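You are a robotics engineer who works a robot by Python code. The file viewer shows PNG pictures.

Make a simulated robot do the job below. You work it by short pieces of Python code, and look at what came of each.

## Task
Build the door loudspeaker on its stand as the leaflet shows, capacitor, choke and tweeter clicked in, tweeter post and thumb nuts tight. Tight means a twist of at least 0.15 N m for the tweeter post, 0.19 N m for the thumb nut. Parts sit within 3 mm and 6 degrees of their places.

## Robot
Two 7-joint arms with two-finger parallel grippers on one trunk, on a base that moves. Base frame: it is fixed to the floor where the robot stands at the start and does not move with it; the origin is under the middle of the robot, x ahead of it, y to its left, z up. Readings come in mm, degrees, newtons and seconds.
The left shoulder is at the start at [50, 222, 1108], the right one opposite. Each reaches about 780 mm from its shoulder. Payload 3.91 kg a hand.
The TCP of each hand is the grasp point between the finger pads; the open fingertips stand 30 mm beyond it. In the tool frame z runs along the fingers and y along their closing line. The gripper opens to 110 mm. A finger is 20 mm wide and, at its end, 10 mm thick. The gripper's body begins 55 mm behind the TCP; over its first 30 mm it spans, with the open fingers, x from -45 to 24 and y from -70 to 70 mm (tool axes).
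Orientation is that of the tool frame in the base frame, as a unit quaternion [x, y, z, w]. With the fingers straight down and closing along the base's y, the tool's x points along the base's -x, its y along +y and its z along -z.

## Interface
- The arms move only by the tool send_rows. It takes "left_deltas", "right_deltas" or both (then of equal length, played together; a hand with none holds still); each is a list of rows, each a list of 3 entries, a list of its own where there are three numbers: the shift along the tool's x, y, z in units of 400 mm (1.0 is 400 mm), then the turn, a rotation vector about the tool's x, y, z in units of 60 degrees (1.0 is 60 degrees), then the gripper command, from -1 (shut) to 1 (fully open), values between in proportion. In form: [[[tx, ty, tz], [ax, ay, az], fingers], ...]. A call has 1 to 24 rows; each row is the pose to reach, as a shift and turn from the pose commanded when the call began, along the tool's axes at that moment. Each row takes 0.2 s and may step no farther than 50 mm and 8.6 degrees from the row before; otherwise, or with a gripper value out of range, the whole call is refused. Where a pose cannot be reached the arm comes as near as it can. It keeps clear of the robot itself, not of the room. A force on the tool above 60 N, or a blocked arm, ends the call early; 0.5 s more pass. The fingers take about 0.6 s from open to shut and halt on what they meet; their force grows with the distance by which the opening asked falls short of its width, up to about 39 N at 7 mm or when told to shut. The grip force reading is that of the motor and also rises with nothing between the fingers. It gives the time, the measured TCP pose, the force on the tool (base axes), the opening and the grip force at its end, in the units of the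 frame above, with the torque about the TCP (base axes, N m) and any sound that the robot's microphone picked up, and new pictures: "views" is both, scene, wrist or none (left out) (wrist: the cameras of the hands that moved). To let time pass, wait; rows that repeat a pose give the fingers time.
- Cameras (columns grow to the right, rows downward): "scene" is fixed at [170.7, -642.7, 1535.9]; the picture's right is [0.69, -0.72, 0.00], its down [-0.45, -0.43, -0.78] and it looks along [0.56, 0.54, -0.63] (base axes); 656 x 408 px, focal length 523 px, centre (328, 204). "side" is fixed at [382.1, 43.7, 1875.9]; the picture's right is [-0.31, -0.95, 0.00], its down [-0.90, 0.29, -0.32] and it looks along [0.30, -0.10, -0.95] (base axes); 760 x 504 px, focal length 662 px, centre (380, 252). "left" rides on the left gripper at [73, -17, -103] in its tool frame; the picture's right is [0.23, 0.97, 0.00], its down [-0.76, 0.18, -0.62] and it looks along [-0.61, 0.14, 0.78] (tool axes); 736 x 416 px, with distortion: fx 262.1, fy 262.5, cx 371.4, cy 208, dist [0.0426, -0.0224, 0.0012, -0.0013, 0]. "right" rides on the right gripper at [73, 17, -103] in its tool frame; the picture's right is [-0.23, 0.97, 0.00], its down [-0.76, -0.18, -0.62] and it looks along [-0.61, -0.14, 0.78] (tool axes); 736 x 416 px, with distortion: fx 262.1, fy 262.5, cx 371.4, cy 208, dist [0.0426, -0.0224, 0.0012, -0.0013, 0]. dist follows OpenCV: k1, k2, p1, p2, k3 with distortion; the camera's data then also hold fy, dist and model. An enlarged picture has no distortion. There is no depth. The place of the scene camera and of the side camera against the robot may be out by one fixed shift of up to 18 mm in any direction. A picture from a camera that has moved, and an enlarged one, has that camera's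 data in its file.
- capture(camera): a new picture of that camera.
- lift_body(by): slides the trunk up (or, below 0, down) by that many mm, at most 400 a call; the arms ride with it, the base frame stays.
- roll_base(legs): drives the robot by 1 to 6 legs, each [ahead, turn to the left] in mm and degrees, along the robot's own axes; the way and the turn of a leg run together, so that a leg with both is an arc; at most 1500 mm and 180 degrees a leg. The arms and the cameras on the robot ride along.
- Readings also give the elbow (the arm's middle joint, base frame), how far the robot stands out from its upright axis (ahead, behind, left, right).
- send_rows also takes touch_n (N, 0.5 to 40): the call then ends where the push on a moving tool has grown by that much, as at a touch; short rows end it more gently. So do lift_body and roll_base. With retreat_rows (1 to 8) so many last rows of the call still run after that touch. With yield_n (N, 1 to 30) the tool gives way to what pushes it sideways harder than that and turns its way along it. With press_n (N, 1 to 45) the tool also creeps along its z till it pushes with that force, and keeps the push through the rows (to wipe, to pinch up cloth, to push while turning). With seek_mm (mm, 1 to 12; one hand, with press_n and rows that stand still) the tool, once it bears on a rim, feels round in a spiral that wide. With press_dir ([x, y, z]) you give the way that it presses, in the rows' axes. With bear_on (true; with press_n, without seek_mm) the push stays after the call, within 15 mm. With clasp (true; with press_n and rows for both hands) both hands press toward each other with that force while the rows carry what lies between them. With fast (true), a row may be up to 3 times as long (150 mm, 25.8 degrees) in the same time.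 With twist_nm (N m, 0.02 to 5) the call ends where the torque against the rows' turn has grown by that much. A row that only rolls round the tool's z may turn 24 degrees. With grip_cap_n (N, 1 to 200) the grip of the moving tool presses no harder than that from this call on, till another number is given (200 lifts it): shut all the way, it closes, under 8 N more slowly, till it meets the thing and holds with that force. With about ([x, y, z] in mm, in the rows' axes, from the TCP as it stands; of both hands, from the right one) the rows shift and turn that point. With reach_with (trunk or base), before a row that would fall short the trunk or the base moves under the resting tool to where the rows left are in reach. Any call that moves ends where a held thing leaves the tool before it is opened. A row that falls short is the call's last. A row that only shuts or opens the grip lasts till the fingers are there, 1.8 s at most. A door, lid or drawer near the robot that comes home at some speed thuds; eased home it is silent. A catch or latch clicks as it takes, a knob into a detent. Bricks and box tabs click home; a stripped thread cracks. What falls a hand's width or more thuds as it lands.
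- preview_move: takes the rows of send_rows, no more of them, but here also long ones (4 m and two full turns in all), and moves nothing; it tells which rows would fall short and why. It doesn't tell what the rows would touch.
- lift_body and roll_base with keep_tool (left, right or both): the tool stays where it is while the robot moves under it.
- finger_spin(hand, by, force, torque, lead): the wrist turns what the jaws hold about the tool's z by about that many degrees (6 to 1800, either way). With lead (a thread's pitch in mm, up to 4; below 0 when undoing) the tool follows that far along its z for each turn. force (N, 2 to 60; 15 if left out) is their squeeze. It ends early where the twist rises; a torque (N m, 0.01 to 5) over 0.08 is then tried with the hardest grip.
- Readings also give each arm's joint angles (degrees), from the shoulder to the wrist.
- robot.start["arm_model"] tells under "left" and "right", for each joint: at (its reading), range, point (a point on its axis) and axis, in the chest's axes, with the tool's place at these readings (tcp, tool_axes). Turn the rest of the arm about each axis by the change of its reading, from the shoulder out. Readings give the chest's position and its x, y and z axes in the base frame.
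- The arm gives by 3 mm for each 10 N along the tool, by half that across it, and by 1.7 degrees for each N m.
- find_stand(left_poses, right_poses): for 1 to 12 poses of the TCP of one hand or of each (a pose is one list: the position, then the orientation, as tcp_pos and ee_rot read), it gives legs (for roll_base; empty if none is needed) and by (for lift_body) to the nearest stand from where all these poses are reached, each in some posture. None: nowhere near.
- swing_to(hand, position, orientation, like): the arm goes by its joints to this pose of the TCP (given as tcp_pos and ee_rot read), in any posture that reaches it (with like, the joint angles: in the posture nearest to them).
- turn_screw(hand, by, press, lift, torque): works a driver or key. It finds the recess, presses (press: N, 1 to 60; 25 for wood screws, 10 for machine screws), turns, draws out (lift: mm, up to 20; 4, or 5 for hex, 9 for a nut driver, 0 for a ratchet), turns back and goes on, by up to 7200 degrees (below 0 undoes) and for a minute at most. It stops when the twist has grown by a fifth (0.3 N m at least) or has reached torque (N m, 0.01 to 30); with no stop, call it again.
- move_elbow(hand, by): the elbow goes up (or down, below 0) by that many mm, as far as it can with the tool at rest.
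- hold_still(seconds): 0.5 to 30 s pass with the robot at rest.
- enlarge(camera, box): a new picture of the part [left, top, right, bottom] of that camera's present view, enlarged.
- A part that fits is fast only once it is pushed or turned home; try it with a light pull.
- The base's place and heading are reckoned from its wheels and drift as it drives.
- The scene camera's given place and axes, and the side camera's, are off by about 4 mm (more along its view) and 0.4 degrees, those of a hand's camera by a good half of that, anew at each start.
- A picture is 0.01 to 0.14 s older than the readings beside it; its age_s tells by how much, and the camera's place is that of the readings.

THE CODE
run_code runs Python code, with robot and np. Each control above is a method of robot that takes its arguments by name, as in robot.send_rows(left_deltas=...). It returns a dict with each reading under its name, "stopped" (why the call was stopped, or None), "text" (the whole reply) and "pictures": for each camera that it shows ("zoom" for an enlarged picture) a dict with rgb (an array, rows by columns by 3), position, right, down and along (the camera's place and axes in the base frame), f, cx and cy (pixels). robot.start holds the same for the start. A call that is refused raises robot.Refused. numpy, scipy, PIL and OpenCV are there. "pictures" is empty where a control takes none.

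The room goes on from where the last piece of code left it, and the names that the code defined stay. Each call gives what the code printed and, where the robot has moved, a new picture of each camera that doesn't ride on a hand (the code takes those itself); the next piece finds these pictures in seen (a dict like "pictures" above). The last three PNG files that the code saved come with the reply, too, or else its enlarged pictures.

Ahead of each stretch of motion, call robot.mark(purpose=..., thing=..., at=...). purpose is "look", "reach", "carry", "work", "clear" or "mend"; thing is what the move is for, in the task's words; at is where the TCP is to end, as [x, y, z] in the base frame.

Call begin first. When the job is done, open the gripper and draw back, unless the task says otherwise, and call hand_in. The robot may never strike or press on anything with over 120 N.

Request:
begin()

```text
The code runs in /workdir/runs/start0.
clock: 0.0
left_tcp_pos: [384.7, 121.2, 1210.6]
left_ee_rot: [-0.001, 1.0, 0.0, 0.001]
left_wrist_force: [-0.4, -0.2, -0.1]
left_torque: [0.01, 0.02, -0.02]
left_grip_width: 110.1
left_gripper_force: 0.1
left_joint angles: [125.9, 29.0, -82.3, 85.9, -57.8, 115.2, -113.5]
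left_elbow: [265.9, 349.0, 1266.4]
right_tcp_pos: [307.7, -148.2, 1142.0]
right_ee_rot: [0.0, 1.0, 0.0, 0.0]
right_wrist_force: [0.0, 0.5, 0.6]
right_torque: [0.02, -0.02, 0.01]
right_grip_width: 110.1
right_gripper_force: 0.0
right_joint angles: [110.6, 40.5, -65.8, 114.8, -57.1, 115.2, -94.7]
right_elbow: [270.9, -401.3, 1198.4]
trunk travel left (down, up): [-350.0, 132.0]
robot x, y, heading: [-0.6, -2.3, -0.3]
stands out: [430.0, 293.0, 415.0, 470.0]
chest position: [0.9, -0.3, 1107.2]
chest axes: [[1.0, 0.0, 0.0], [0.0, 1.0, 0.0], [0.0, 0.0, 1.0]]
at 0 s; pictures: scene, side
```

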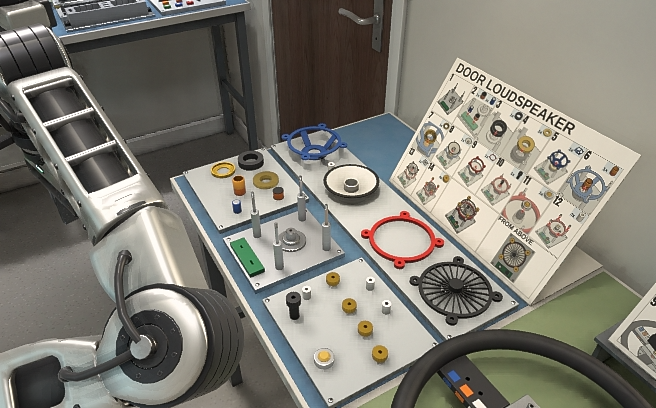

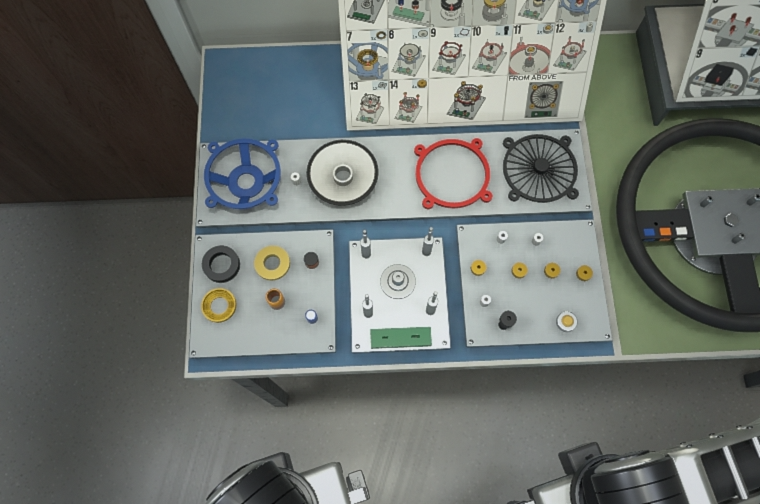

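```python
import cv2, os
from PIL import Image
print(robot.start.keys())
print(robot.start['arm_model'])
for k,v in robot.start['pictures'].items(): print(k,{a:b for a,b in v.items() if a!='rgb'})
def save(p,name):
    Image.fromarray(p['rgb'] if isinstance(p,dict) else p).save(name)
r=robot.enlarge(camera='scene',box=[385,50,650,310]); print(r['text']); save(r['pictures']['zoom'],'a.png')
r=robot.enlarge(camera='side',box=[335,0,615,135]); save(r['pictures']['zoom'],'b.png')
print({a:b for a,b in r['pictures']['zoom'].items() if a!='rgb'}, r['pictures']['zoom']['rgb'].shape)
```

```text
dict_keys(['stopped', 'text', 'clock', 'left_tcp_pos', 'left_ee_rot', 'left_wrist_force', 'left_torque', 'left_grip_width', 'left_gripper_force', 'left_joint angles', 'left_elbow', 'right_tcp_pos', 'right_ee_rot', 'right_wrist_force', 'right_torque', 'right_grip_width', 'right_gripper_force', 'right_joint angles', 'right_elbow', 'trunk travel left (down, up)', 'robot x, y, heading', 'stands out', 'chest position', 'chest axes', 'pictures', 'arm_model'])
{'left': {'at': [125.88, 29.05, -82.31, 85.94, -57.79, 115.16, -113.49], 'range': [[-66.0, 170.0], [-23.0, 147.0], [-147.0, 147.0], [2.0, 144.0], [-164.0, 164.0], [-115.0, 115.0], [-172.0, 172.0]], 'point': [[50.0, 157.8, 0.0], [50.0, 222.2, 0.0], [113.2, 265.6, 45.7], [267.0, 349.4, 160.3], [314.0, 283.9, 209.2], [384.7, 121.3, 292.6], [384.7, 121.3, 237.6]], 'axis': [[0.0, -1.0, 0.0], [-0.5861, 0.0, 0.8103], [-0.7083, -0.4855, -0.5124], [0.6334, -0.1169, -0.7649], [-0.3609, 0.8298, -0.4257], [0.9168, 0.3994, 0.0014], [-0.0015, 0.0, 1.0]], 'slides': [False, False, False, False, False, False, False], 'tcp': [384.9, 121.4, 102.6], 'tool_axes': [[-1.0, -0.0009, -0.0015], [-0.0009, 1.0, 0.0], [0.0015, 0.0, -1.0]]}, 'right': {'at': [110.62,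 40.54, -65.8, 114.77, -57.1, 115.16, -94.73], 'range': [[-66.0, 170.0], [-23.0, 147.0], [-147.0, 147.0], [2.0, 144.0], [-164.0, 164.0], [-115.0, 115.0], [-172.0, 172.0]], 'point': [[50.0, -157.8, 0.0], [50.0, -222.2, 0.0], [113.5, -280.3, 23.9], [269.9, -401.8, 91.5], [293.1, -324.7, 140.6], [307.7, -148.1, 224.0], [307.7, -148.0, 169.0]], 'axis': [[0.0, -1.0, 0.0], [0.3522, 0.0, -0.9359], [0.7113, -0.6499, 0.2677], [-0.5706, -0.3116, 0.7598], [0.0746, 0.9018, 0.4258], [-0.9966, 0.0824, 0.0001], [-0.0001, 0.0007, -1.0]], 'slides': [False, False, False, False, False, False, False], 'tcp': [307.7, -148.0, 34.0], 'tool_axes': [[-1.0, -0.0001, 0.0001], [-0.0001, 1.0, 0.0007], [-0.0001, 0.0007, -1.0]]}}
scene {'position': array([ 170.7, -642.7, 1535.9]), 'right': array([ 0.6936, -0.7204,  0.    ]), 'down': array([-0.4515, -0.4347, -0.7792]), 'along': array([ 0.5613,  0.5405, -0.6267]), 'f': 523.3, 'cx': 328.0, 'cy': 204.0, 'age_s': 0.103}
right {'position': array([ 234.8, -131.8, 1244.4]), 'right': array([ 2.261e-01,  9.741e-01, -3.000e-04]), 'down': array([ 0.7621, -0.1767,  0.6229]), 'along': array([ 0.6068, -0.1411, -0.7823]), 'f': 262.1, 'cx': 371.4, 'cy': 208.0, 'fy': 262.5, 'dist': array([ 0.0426, -0.0224,  0.0012, -0.0013,  0.    ]), 'model': 'radial', 'age_s': 0.053}
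left {'position': array([ 311.3,  103.2, 1314.5]), 'right': array([-2.286e-01,  9.735e-01, -3.000e-04]), 'down': array([0.7602, 0.1787, 0.6245]), 'along': array([ 0.6081,  0.1424, -0.781 ]), 'f': 262.1, 'cx': 371.4, 'cy': 208.0, 'fy': 262.5, 'dist': array([ 0.0426, -0.0224,  0.0012, -0.0013,  0.    ]), 'model': 'radial', 'age_s': 0.04}
side {'position': array([ 382.1,   43.7, 1875.9]), 'right': array([-0.3098, -0.9508,  0.    ]), 'down': array([-0.9014,  0.2937, -0.318 ]), 'along': array([ 0.3024, -0.0985, -0.9481]), 'f': 662.0, 'cx': 380.0, 'cy': 252.0, 'age_s': 0.089}
1.57 times; it has an f, cx and cy of its own
{'position': array([ 382.1,   43.7, 1875.9]), 'right': array([-0.3098, -0.9508,  0.    ]), 'down': array([-0.9014,  0.2937, -0.318 ]), 'along': array([ 0.3024, -0.0985, -0.9481]), 'f': 1797.0, 'cx': 122.1, 'cy': 684.0, 'age_s': 0.089} (504, 760, 3)
at 0 s; pictures: a.png, b.png
```

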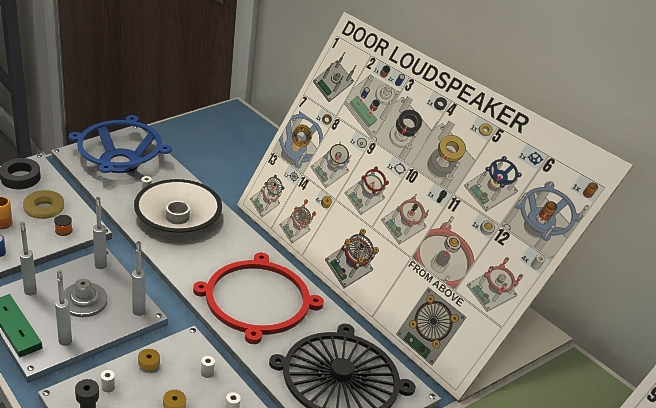

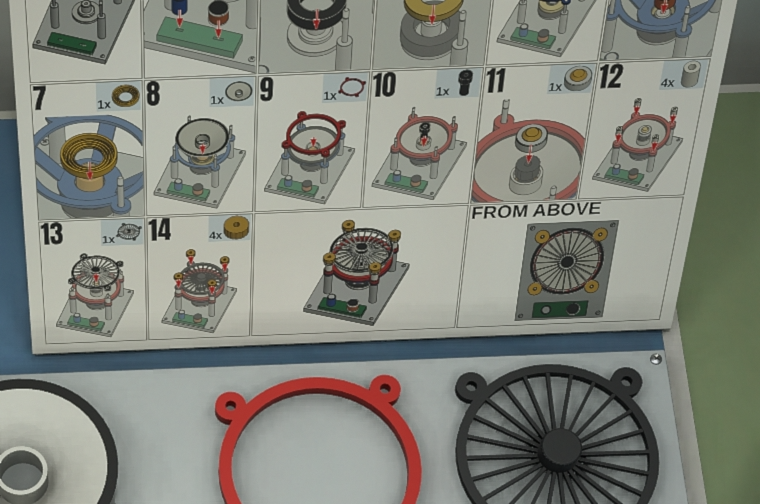

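```python
def zoom(cam,box,name=None):
    r=robot.enlarge(camera=cam,box=box); p=r['pictures']['zoom']
    if name: save(p,name)
    return p
zoom('scene',[425,65,535,135],'a.png');zoom('scene',[485,95,595,165],'b.png');zoom('scene',[535,140,645,210],'c.png')
```

```text
at 0 s; pictures: a.png, b.png, c.png
```

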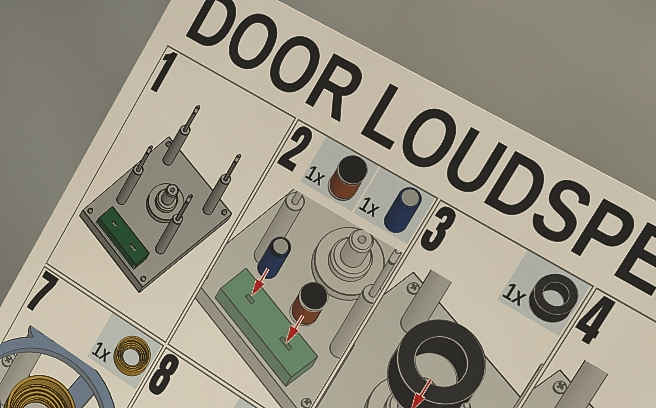

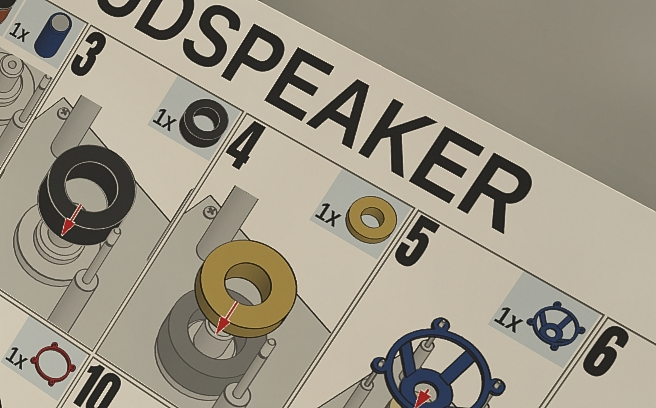

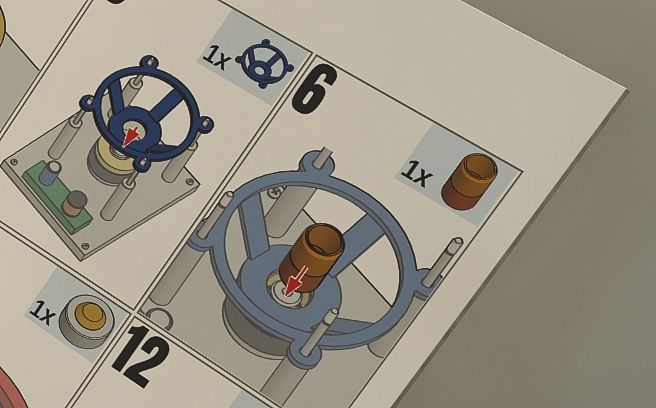

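```python
zoom('side',[340,0,466,84],'a.png');zoom('side',[420,0,546,84],'b.png');zoom('side',[485,0,611,84],'c.png')
```

```text
at 0 s; pictures: a.png, b.png, c.png
```

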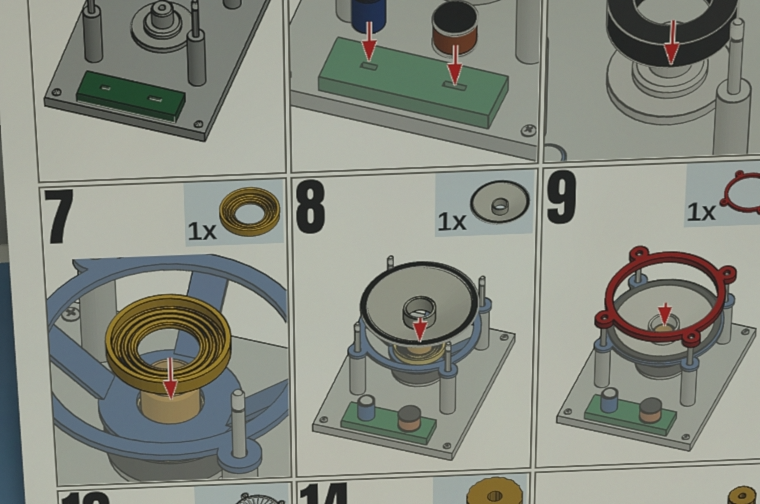

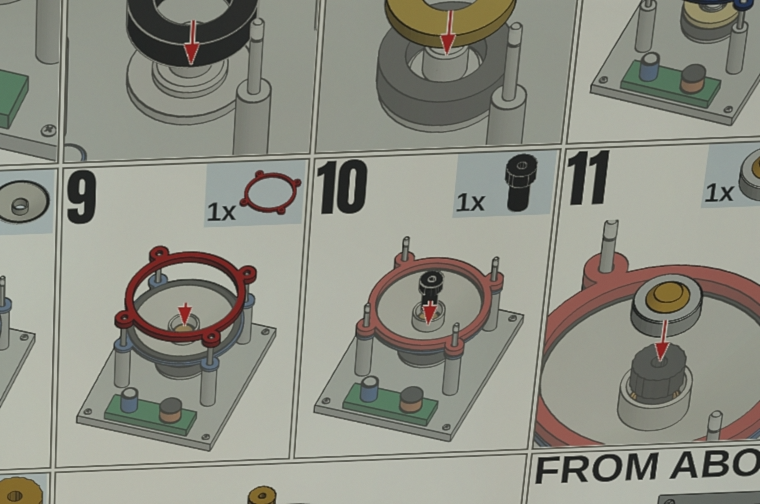

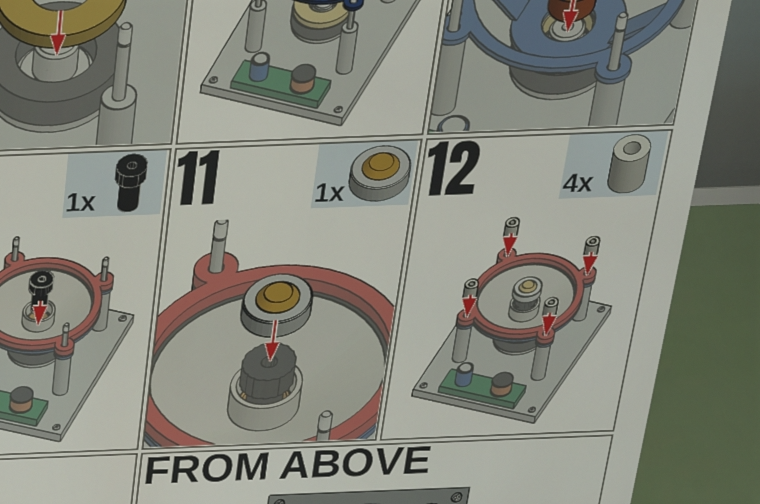

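```python
zoom('side',[340,55,466,139],'a.png');zoom('side',[450,55,576,139],'b.png');zoom('side',[180,120,620,380],'c.png')
```

```text
at 0 s; pictures: a.png, b.png, c.png
```

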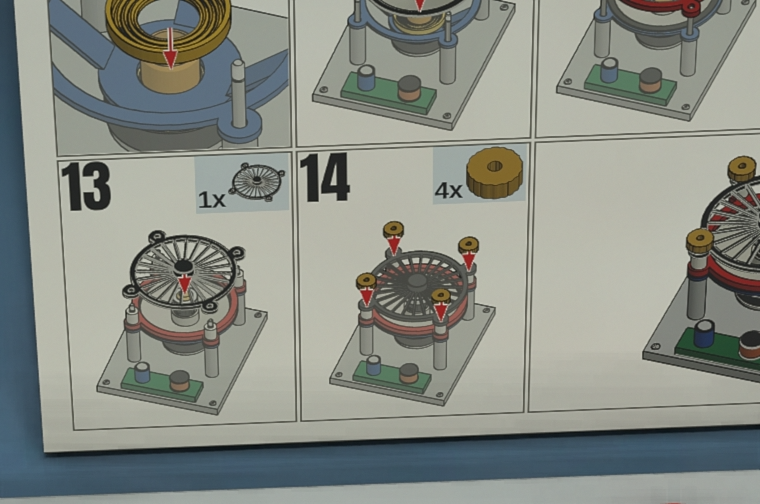

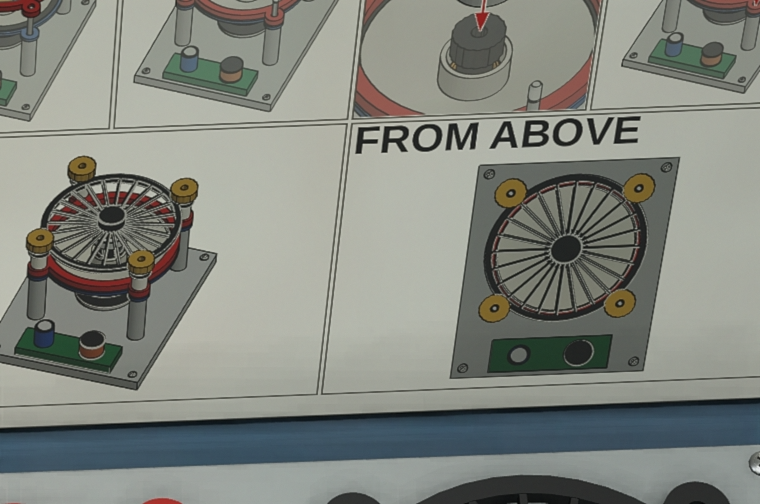

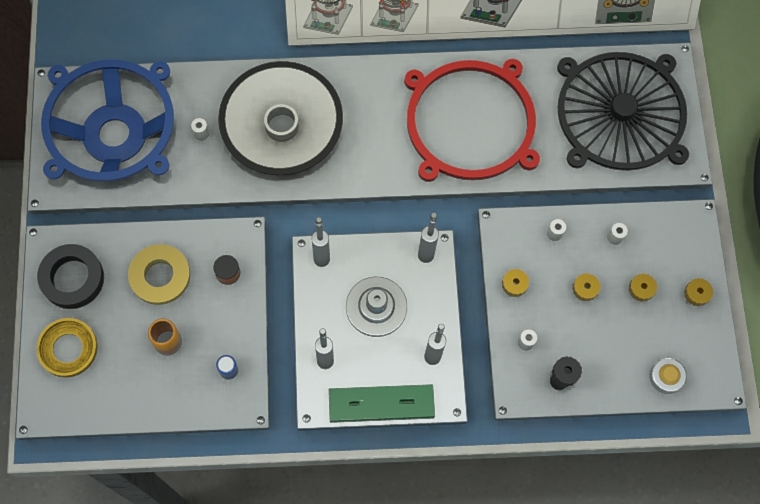

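```python
Z={}
Z['s_left']=zoom('side',[195,240,335,333],'a.png');Z['s_stand']=zoom('side',[310,222,500,357],'b.png');Z['s_right']=zoom('side',[455,225,615,340],'c.png')
```

```text
at 0 s; pictures: a.png, b.png, c.png
```

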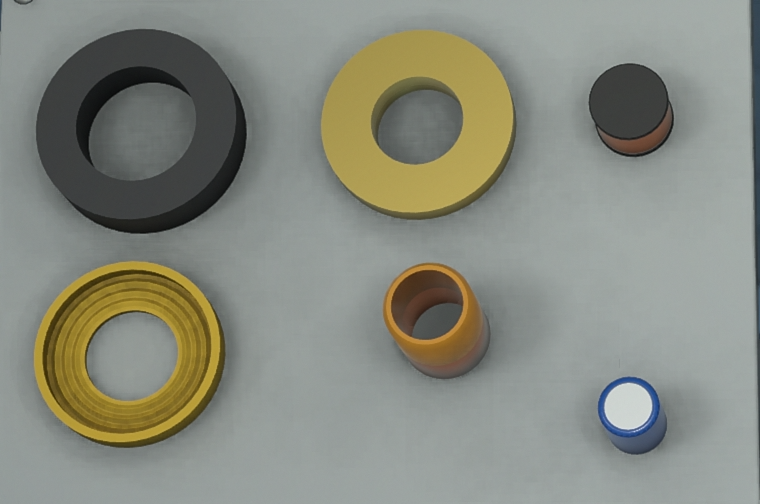

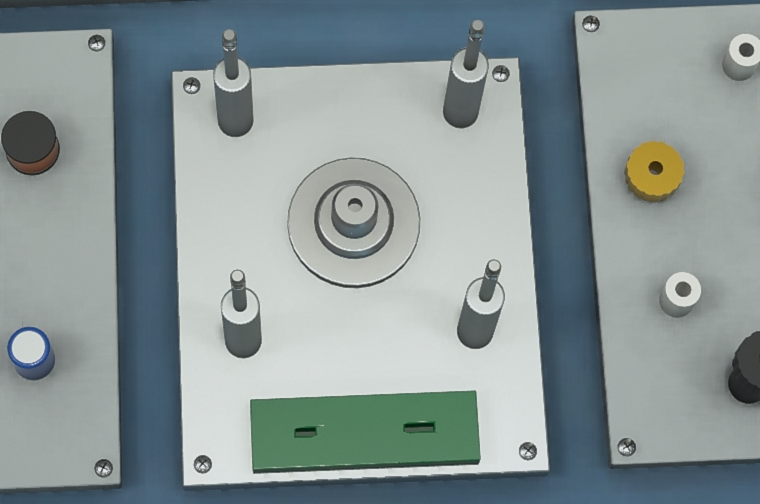

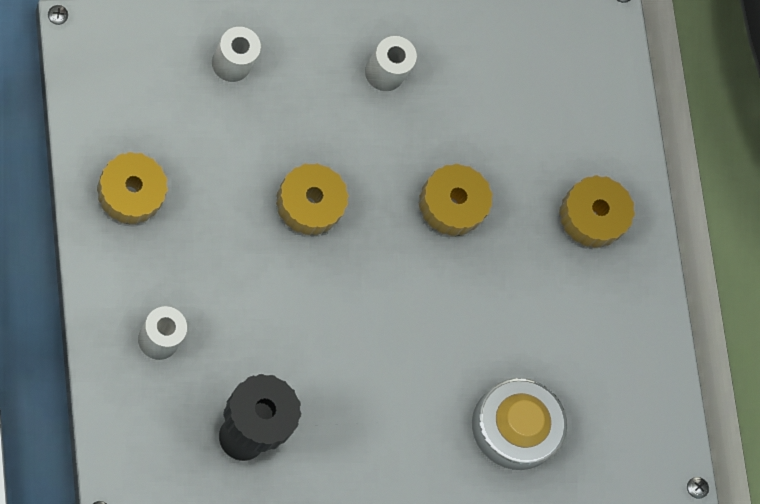

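```python
Z['c_left']=zoom('scene',[195,145,310,217],'a.png');Z['c_stand']=zoom('scene',[205,190,365,292],'b.png');Z['c_right']=zoom('scene',[265,260,425,380],'c.png')
```

```text
at 0 s; pictures: a.png, b.png, c.png
```

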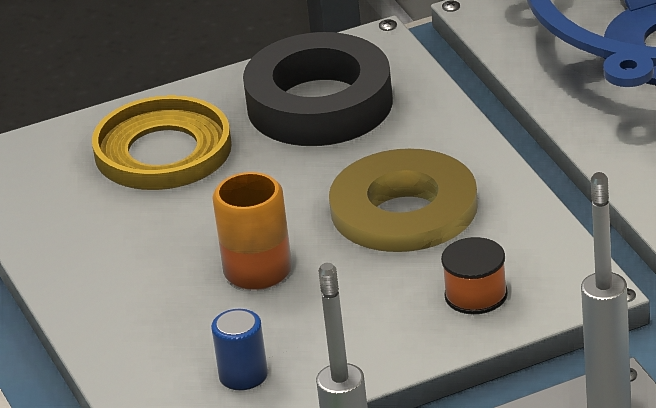

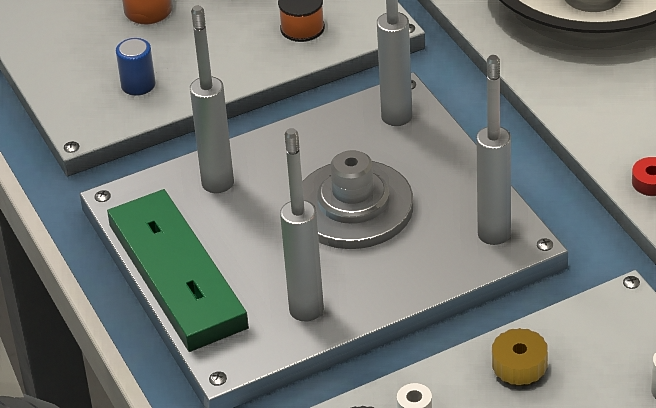

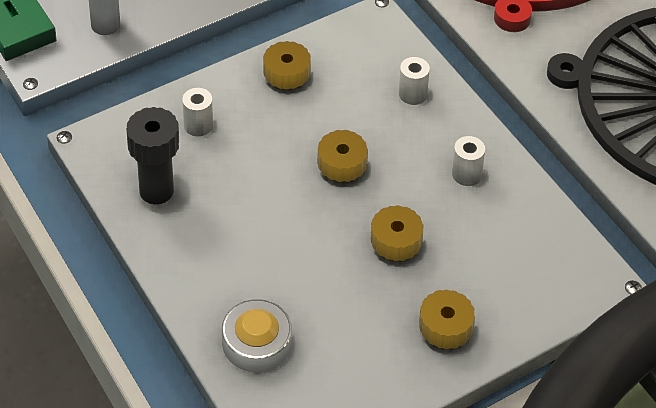

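```python
Z['c_b1']=zoom('scene',[270,120,400,208],'a.png');Z['c_b2']=zoom('scene',[355,205,515,330],'b.png');Z['s_b1']=zoom('side',[195,115,390,235],'c.png')
```

```text
at 0 s; pictures: a.png, b.png, c.png
```

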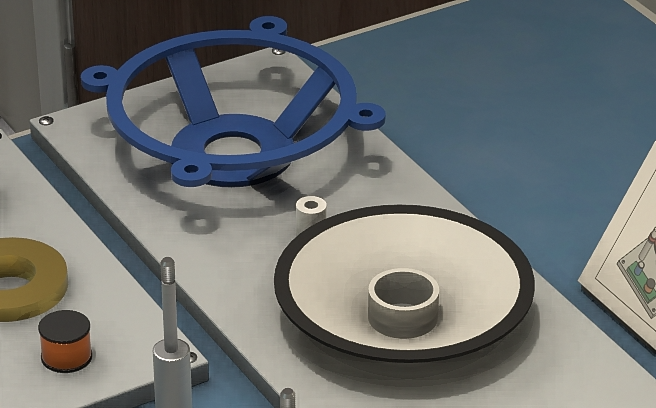

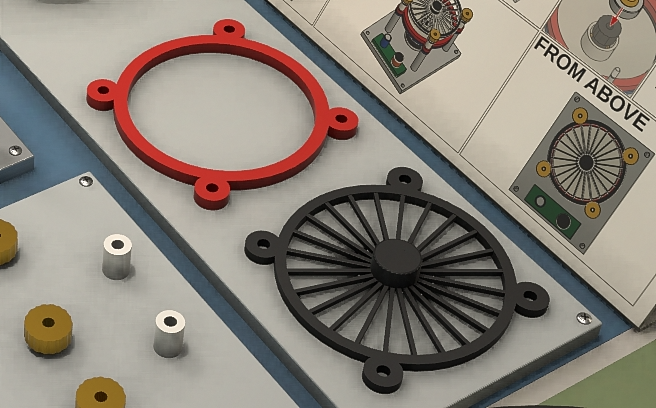

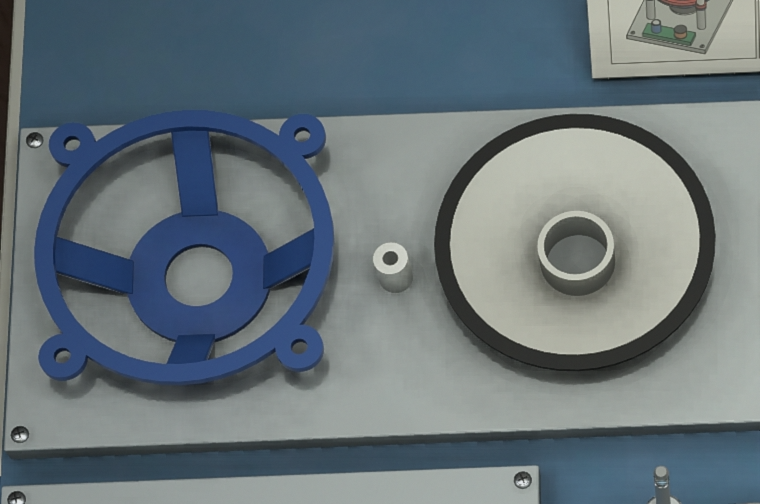

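```python
from scipy.spatial.transform import Rotation as Rot
from scipy.optimize import least_squares
np.set_printoptions(precision=2,suppress=True)
def ray(p,u,v):
    if 'dist' in p and p['dist'] is not None:
        K=np.array([[p['f'],0,p['cx']],[0,p.get('fy',p['f']),p['cy']],[0,0,1]])
        x,y=cv2.undistortPoints(np.array([[[u,v]]],float),K,np.array(p['dist']))[0,0]
    else:
        x=(u-p['cx'])/p['f'];y=(v-p['cy'])/p['f']
    d=x*np.array(p['right'])+y*np.array(p['down'])+np.array(p['along'])
    return np.array(p['position'],float),d/np.linalg.norm(d)
def onz(p,u,v,z):
    o,d=ray(p,u,v);return o+d*(z-o[2])/d[2]
def proj(p,X):
    X=np.atleast_2d(X)-np.array(p['position'])
    c=np.stack([X@p['right'],X@p['down'],X@p['along']],1)
    if 'dist' in p and p['dist'] is not None:
        K=np.array([[p['f'],0,p['cx']],[0,p.get('fy',p['f']),p['cy']],[0,0,1]])
        return cv2.projectPoints(c.astype(float),np.zeros(3),np.zeros(3),K,np.array(p['dist']))[0][:,0]
    return np.stack([p['cx']+p['f']*c[:,0]/c[:,2],p['cy']+p['f']*c[:,1]/c[:,2]],1)
def tri(*obs):
    A=np.zeros((3,3));b=np.zeros(3);L=[]
    for p,u,v in obs:
        o,d=ray(p,u,v);M=np.eye(3)-np.outer(d,d);A+=M;b+=M@o;L.append((M,o))
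    X=np.linalg.solve(A,b)
    return X,[round(float(np.linalg.norm(M@(X-o))),2) for M,o in L]
pairs={
'magnet':(('s_left',136,124),('c_left',317,73)),
'plate':(('s_left',417,120),('c_left',403,191)),
'choke':(('s_left',629,101),('c_left',473,257)),
'spider':(('s_left',127,351),('c_left',161,134)),
'coil':(('s_left',427,304),('c_left',249,191)),
'cap':(('s_left',629,406),('c_left',236,322)),
'pole':(('s_stand',355,205),('c_stand',351,161)),
'studFL':(('s_stand',229,35),('c_left',599,177)),
'studFR':(('s_stand',477,26),('c_stand',493,59)),
'studNL':(('s_stand',237,276),('c_stand',197,9)),
'studNR':(('s_stand',493,266),('c_stand',292,132)),
'slotL':(('s_stand',305,432),('c_stand',154,227)),
'slotR':(('s_stand',419,427),('c_stand',194,289)),
'scrNL':(('s_stand',202,464),('c_stand',102,196)),
'scrNR':(('s_stand',528,451),('c_stand',218,378)),
'scrFR':(('s_stand',501,73),('c_stand',545,244)),
'nut1':(('s_right',134,184),('c_right',287,59)),
'nut2':(('s_right',315,195),('c_right',343,149)),
'nut3':(('s_right',459,196),('c_right',397,226)),
'nut4':(('s_right',600,207),('c_right',447,312)),
'sp1':(('s_right',240,45),('c_right',414,68)),
'sp2':(('s_right',396,55),('c_right',469,147)),
'sp3':(('s_right',166,326),('c_right',197,98)),
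'post':(('s_right',266,408),('c_right',152,126)),
'tw':(('s_right',524,417),('c_right',256,324)),
'sp4':(('s_b1',390,258),('c_b1',311,205)),
'cone':(('s_b1',576,245),('c_b1',404,290)),
'bFL':(('s_b1',72,144),('c_b1',268,25)),
'bFR':(('s_b1',302,135),('c_b1',366,113)),
'bNL':(('s_b1',62,356),('c_b1',101,76)),
'bNR':(('s_b1',300,346),('c_b1',191,169)),
}
P0={}
for k,(a,b) in pairs.items():
    X,e=tri((Z[a[0]],a[1],a[2]),(Z[b[0]],b[1],b[2]));P0[k]=X;print(k,X,e)
L0=robot.capture(camera='left')['pictures']['left'];R0=robot.capture(camera='right')['pictures']['right']
save(L0,'a.png');save(R0,'b.png')
Z['s_b2']=zoom('side',[400,110,595,235],'c.png')
```

```text
magnet [771.18 187.69 860.  ] [2.91, 2.91]
plate [748.83 108.6  852.36] [2.51, 2.51]
choke [731.15  46.62 862.54] [2.22, 2.22]
spider [706.59 207.88 852.63] [2.72, 2.72]
coil [684.26 118.42 881.3 ] [2.53, 2.53]
cap [640.38  72.25 869.51] [2.21, 2.21]
pole [655.08 -75.8  874.07] [1.86, 1.86]
studFL [716.76 -41.38 950.99] [1.8, 1.8]
studFR [ 689.65 -136.76  950.39] [1.54, 1.54]
studNL [621.1  -14.14 951.08] [1.66, 1.66]
studNR [ 594.3  -109.57  950.59] [1.63, 1.63]
slotL [573.09 -26.69 854.87] [1.81, 1.81]
slotR [559.96 -72.48 855.34] [1.5, 1.5]
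scrNL [575.48  18.02 844.57] [1.79, 1.79]
scrNR [ 537.99 -113.99  844.72] [1.56, 1.56]
scrFR [ 700.54 -160.07  844.46] [1.63, 1.63]
nut1 [ 634.71 -206.34  857.09] [1.31, 1.31]
nut2 [ 609.97 -267.85  857.56] [1.22, 1.22]
nut3 [ 592.96 -317.73  857.84] [0.98, 0.98]
nut4 [ 572.81 -365.16  857.53] [0.64, 0.64]
sp1 [ 671.31 -261.35  863.17] [1.01, 1.01]
sp2 [ 649.59 -314.75  863.81] [1.08, 1.08]
sp3 [ 579.43 -196.56  864.03] [1.29, 1.29]
post [ 535.75 -212.3   891.77] [1.02, 1.02]
tw [ 508.91 -307.59  857.32] [0.47, 0.47]
sp4 [878.47  31.44 863.68] [2.54, 2.54]
cone [859.94 -46.52 862.17] [2.24, 2.24]
bFL [965.3  146.74 880.5 ] [3.38, 3.38]
bFR [938.96  51.66 879.63] [3.05, 3.05]
bNL [870.7  174.02 879.44] [3.25, 3.25]
bNR [843.25  78.44 879.93] [2.49, 2.49]
at 0 s; pictures: a.png, b.png, c.png
```

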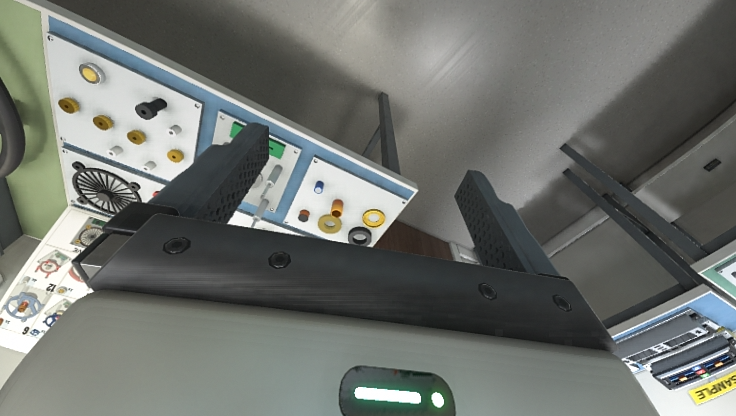

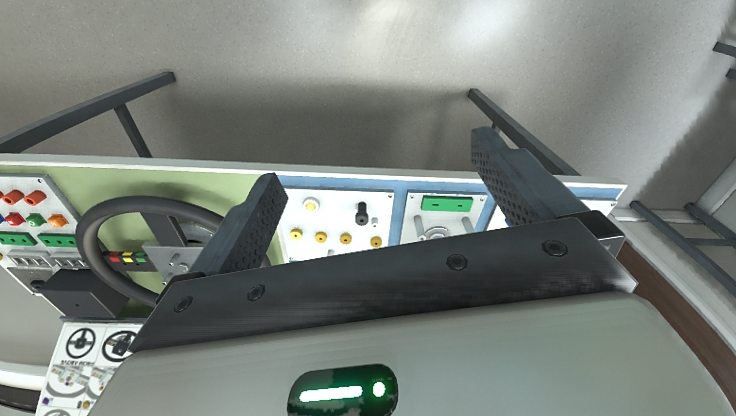

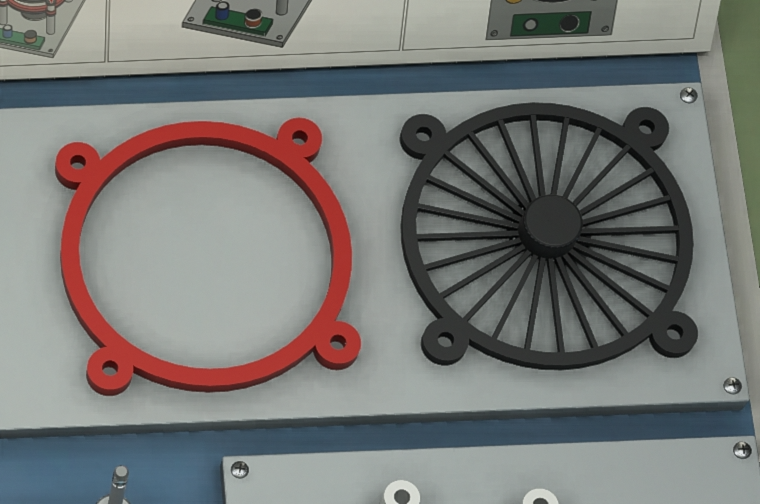

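```python
pairs2={'rFL':(('s_b2',78,162),('c_b2',229,29)),'rFR':(('s_b2',300,137),('c_b2',341,119)),'rNL':(('s_b2',110,368),('c_b2',103,90)),'rNR':(('s_b2',338,342),('c_b2',212,188)),
'gFL':(('s_b2',423,134),('c_b2',404,178)),'gFR':(('s_b2',646,127),('c_b2',531,296)),'gNL':(('s_b2',445,340),('c_b2',262,243)),'gNR':(('s_b2',674,332),('c_b2',383,371)),'ghub':(('s_b2',552,220),('c_b2',396,256))}
for k,(a,b) in pairs2.items():
    X,e=tri((Z[a[0]],a[1],a[2]),(Z[b[0]],b[1],b[2]));P0[k]=X;print(k,X,e)
S=robot.start['pictures']['side'];Cc=robot.start['pictures']['scene']
print('edge',onz(S,185,377,830),onz(S,620,360,830),'leaflet foot',onz(S,346,130,830),onz(S,585,122,830))
print(tri((S,185,377),(Cc,170,179)))
d=P0['scrFR']-P0['scrNR'];print(np.degrees(np.arctan2(d[1],d[0])))
def Rdown(yaw):
    # fingers straight down; yaw 0: closing along base y, camera on the robot's side
    return Rot.from_euler('z',yaw,degrees=True)*Rot.from_quat([0,1,0,0])
def pose(p,yaw): return list(map(float,p))+list(map(float,Rdown(yaw).as_quat()))
y=-16
Lp=[pose([904,113,880],y),pose([904,113,990],y),pose([860,-46,880],y),pose([860,-46,990],y),pose([655,-76,890],y),pose([655,-76,1030],y),pose([570,-50,890],y),pose([706,208,870],y)]
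Rp=[pose([815,-215,870],y),pose([775,-350,875],y),pose([775,-350,990],y),pose([655,-76,890],y),pose([655,-76,1030],y),pose([509,-307,870],y)]
r=robot.find_stand(left_poses=Lp,right_poses=Rp);print(r)
zoom('side',[180,420,420,504],'a.png');zoom('side',[500,420,760,504],'b.png')
```

```text
rFL [ 866.52 -187.02  851.47] [1.96, 1.96]
rFR [ 847.34 -284.54  851.05] [1.44, 1.44]
rNL [ 768.95 -167.58  851.59] [1.76, 1.76]
rNR [ 749.73 -265.04  851.18] [1.4, 1.4]
gFL [ 832.5  -337.56  849.65] [1.53, 1.53]
gFR [ 805.43 -433.75  848.31] [1.41, 1.41]
gNL [ 736.66 -309.69  849.8 ] [1.27, 1.27]
gNR [ 709.55 -405.6   848.63] [0.97, 0.97]
ghub [ 771.19 -371.38  859.37] [0.72, 0.72]
edge [613.92 289.6  830.  ] [ 427.11 -369.74  830.  ] leaflet foot [951.71 -78.34 830.  ] [ 834.96 -488.44  830.  ]
(array([615.39, 288.76, 831.12]), [1.8, 1.8])
-15.827090604616721
{'stopped': None, 'text': 'legs: [[0.0, -14.0], [309.2, 0.0], [0.0, -1.0]]\nby: 100.0', 'legs': [[0.0, -14.0], [309.2, 0.0], [0.0, -1.0]], 'by': 100.0, 'pictures': {}}
at 0 s; pictures: scene, side, a.png, b.png
```

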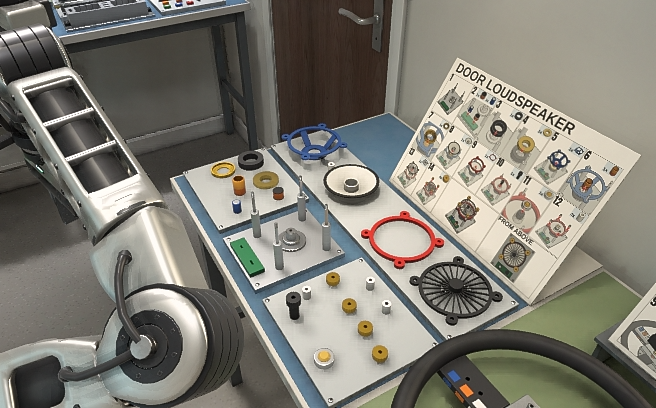

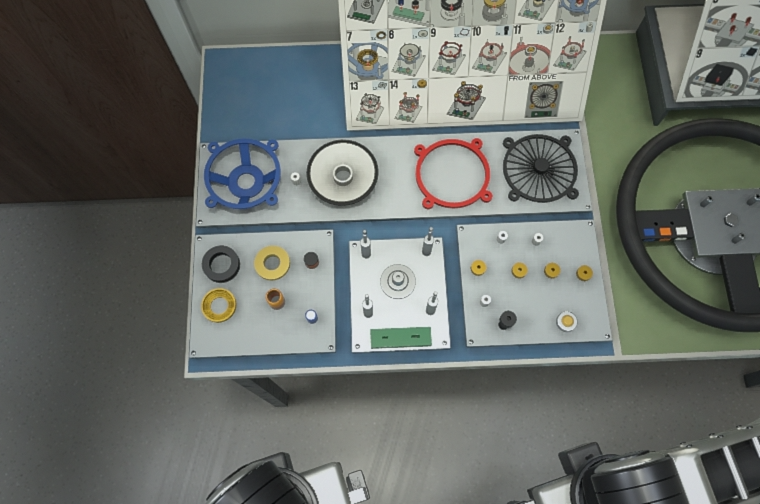

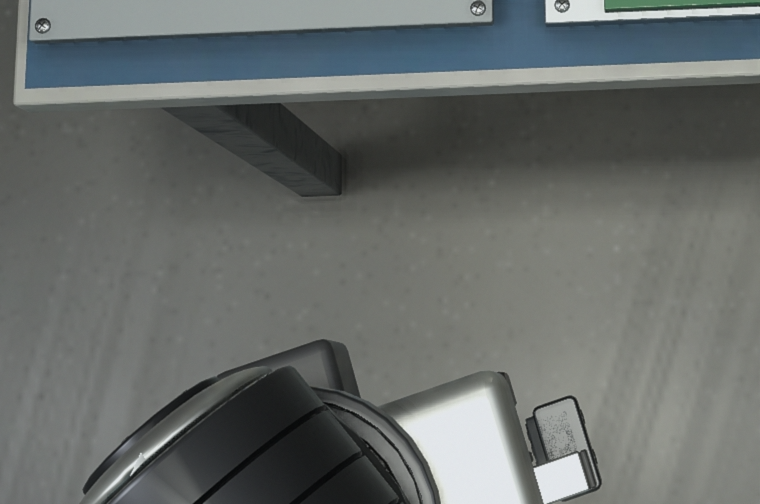

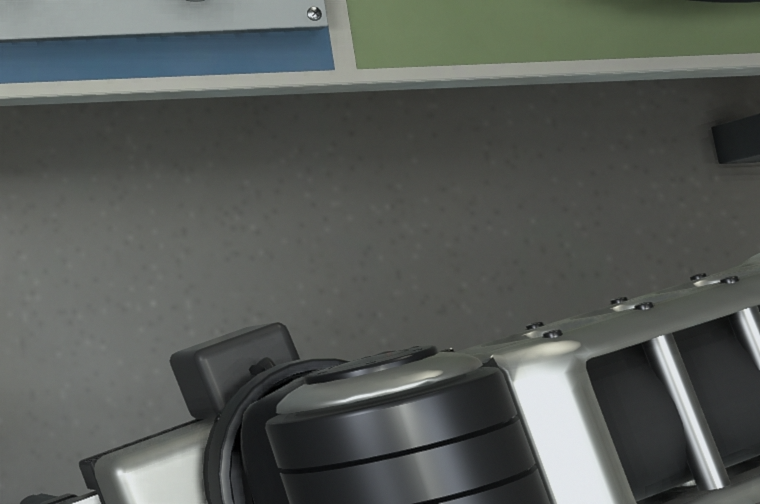

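```python
SZ={'side':(760,504),'scene':(656,408),'left':(736,416),'right':(736,416)}
CAM0={'side':S,'scene':Cc}
def zoom_at(cam,X,k=6,name=None,p=None):
    if p is None: p=robot.capture(camera=cam)['pictures'][cam]
    u,v=proj(p,np.array(X,float))[0];W,H=SZ[cam];w,h=W/k,H/k
    l=min(max(u-w/2,0),W-w);t=min(max(v-h/2,0),H-h)
    return zoom(cam,[int(l),int(t),int(l)+int(round(w)),int(t)+int(round(h))],name)
P0['basket']=np.mean([P0['b'+k] for k in('FL','FR','NL','NR')],0)
P0['ring']=np.mean([P0['r'+k] for k in('FL','FR','NL','NR')],0)
P0['grille']=np.mean([P0['g'+k] for k in('FL','FR','NL','NR')],0)
T0={}
for k in ['magnet','plate','choke','spider','coil','cap','pole','studFL','studFR','studNL','studNR','slotL','slotR','nut1','nut2','nut3','nut4','sp1','sp2','sp3','sp4','post','tw','cone','basket','ring','grille']:
    X=P0[k]-([0,0,25] if k.startswith('stud') else [0,0,5])
    T0[k]={c:zoom_at(c,X,6 if k not in('grille',) or c=='side' else 5.5,p=CAM0[c]) for c in('side','scene')}
def mont(ps,name,cols=2,scale=1):
    ims=[p['rgb'] if isinstance(p,dict) else p for p in ps]
    h=max(i.shape[0] for i in ims);w=max(i.shape[1] for i in ims)
    rows=(len(ims)+cols-1)//cols;M=np.zeros((rows*h,cols*w,3),np.uint8)
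    for n,i in enumerate(ims): M[(n//cols)*h:(n//cols)*h+i.shape[0],(n%cols)*w:(n%cols)*w+i.shape[1]]=i
    if scale!=1: M=cv2.resize(M,None,fx=scale,fy=scale,interpolation=cv2.INTER_CUBIC)
    save(M,name)
def crop(p,X,w,h,s=1):
    u,v=proj(p,np.array(X,float))[0];H,W=p['rgb'].shape[:2]
    l=int(min(max(u-w/2,0),W-w));t=int(min(max(v-h/2,0),H-h))
    q=dict(p);q['rgb']=cv2.resize(p['rgb'][t:t+h,l:l+w],None,fx=s,fy=s,interpolation=cv2.INTER_CUBIC)
    q['f']=p['f']*s;q['cx']=(p['cx']-l+0.5)*s-0.5;q['cy']=(p['cy']-t+0.5)*s-0.5
    if 'fy' in p:q['fy']=p['fy']*s
    return q
mont([crop(T0[k][c],P0[k]-[0,0,8],200,200,2) for c in('side','scene') for k in('cap','choke','tw','post')],'a.png',4)
mont([crop(T0[k][c],P0[k]-[0,0,8],260,260,1.5) for c in('side','scene') for k in('pole','slotL','slotR','studNR')],'b.png',4)
mont([T0[k][c] for k in('cone','basket') for c in('side','scene')],'c.png',2)
print('legs',onz(S,281,405,0),onz(S,746,380,0))
```

```text
legs [639.91 248.57  -0.  ] [  301.89 -1010.54    -0.  ]
at 0 s; pictures: a.png, b.png, c.png
```

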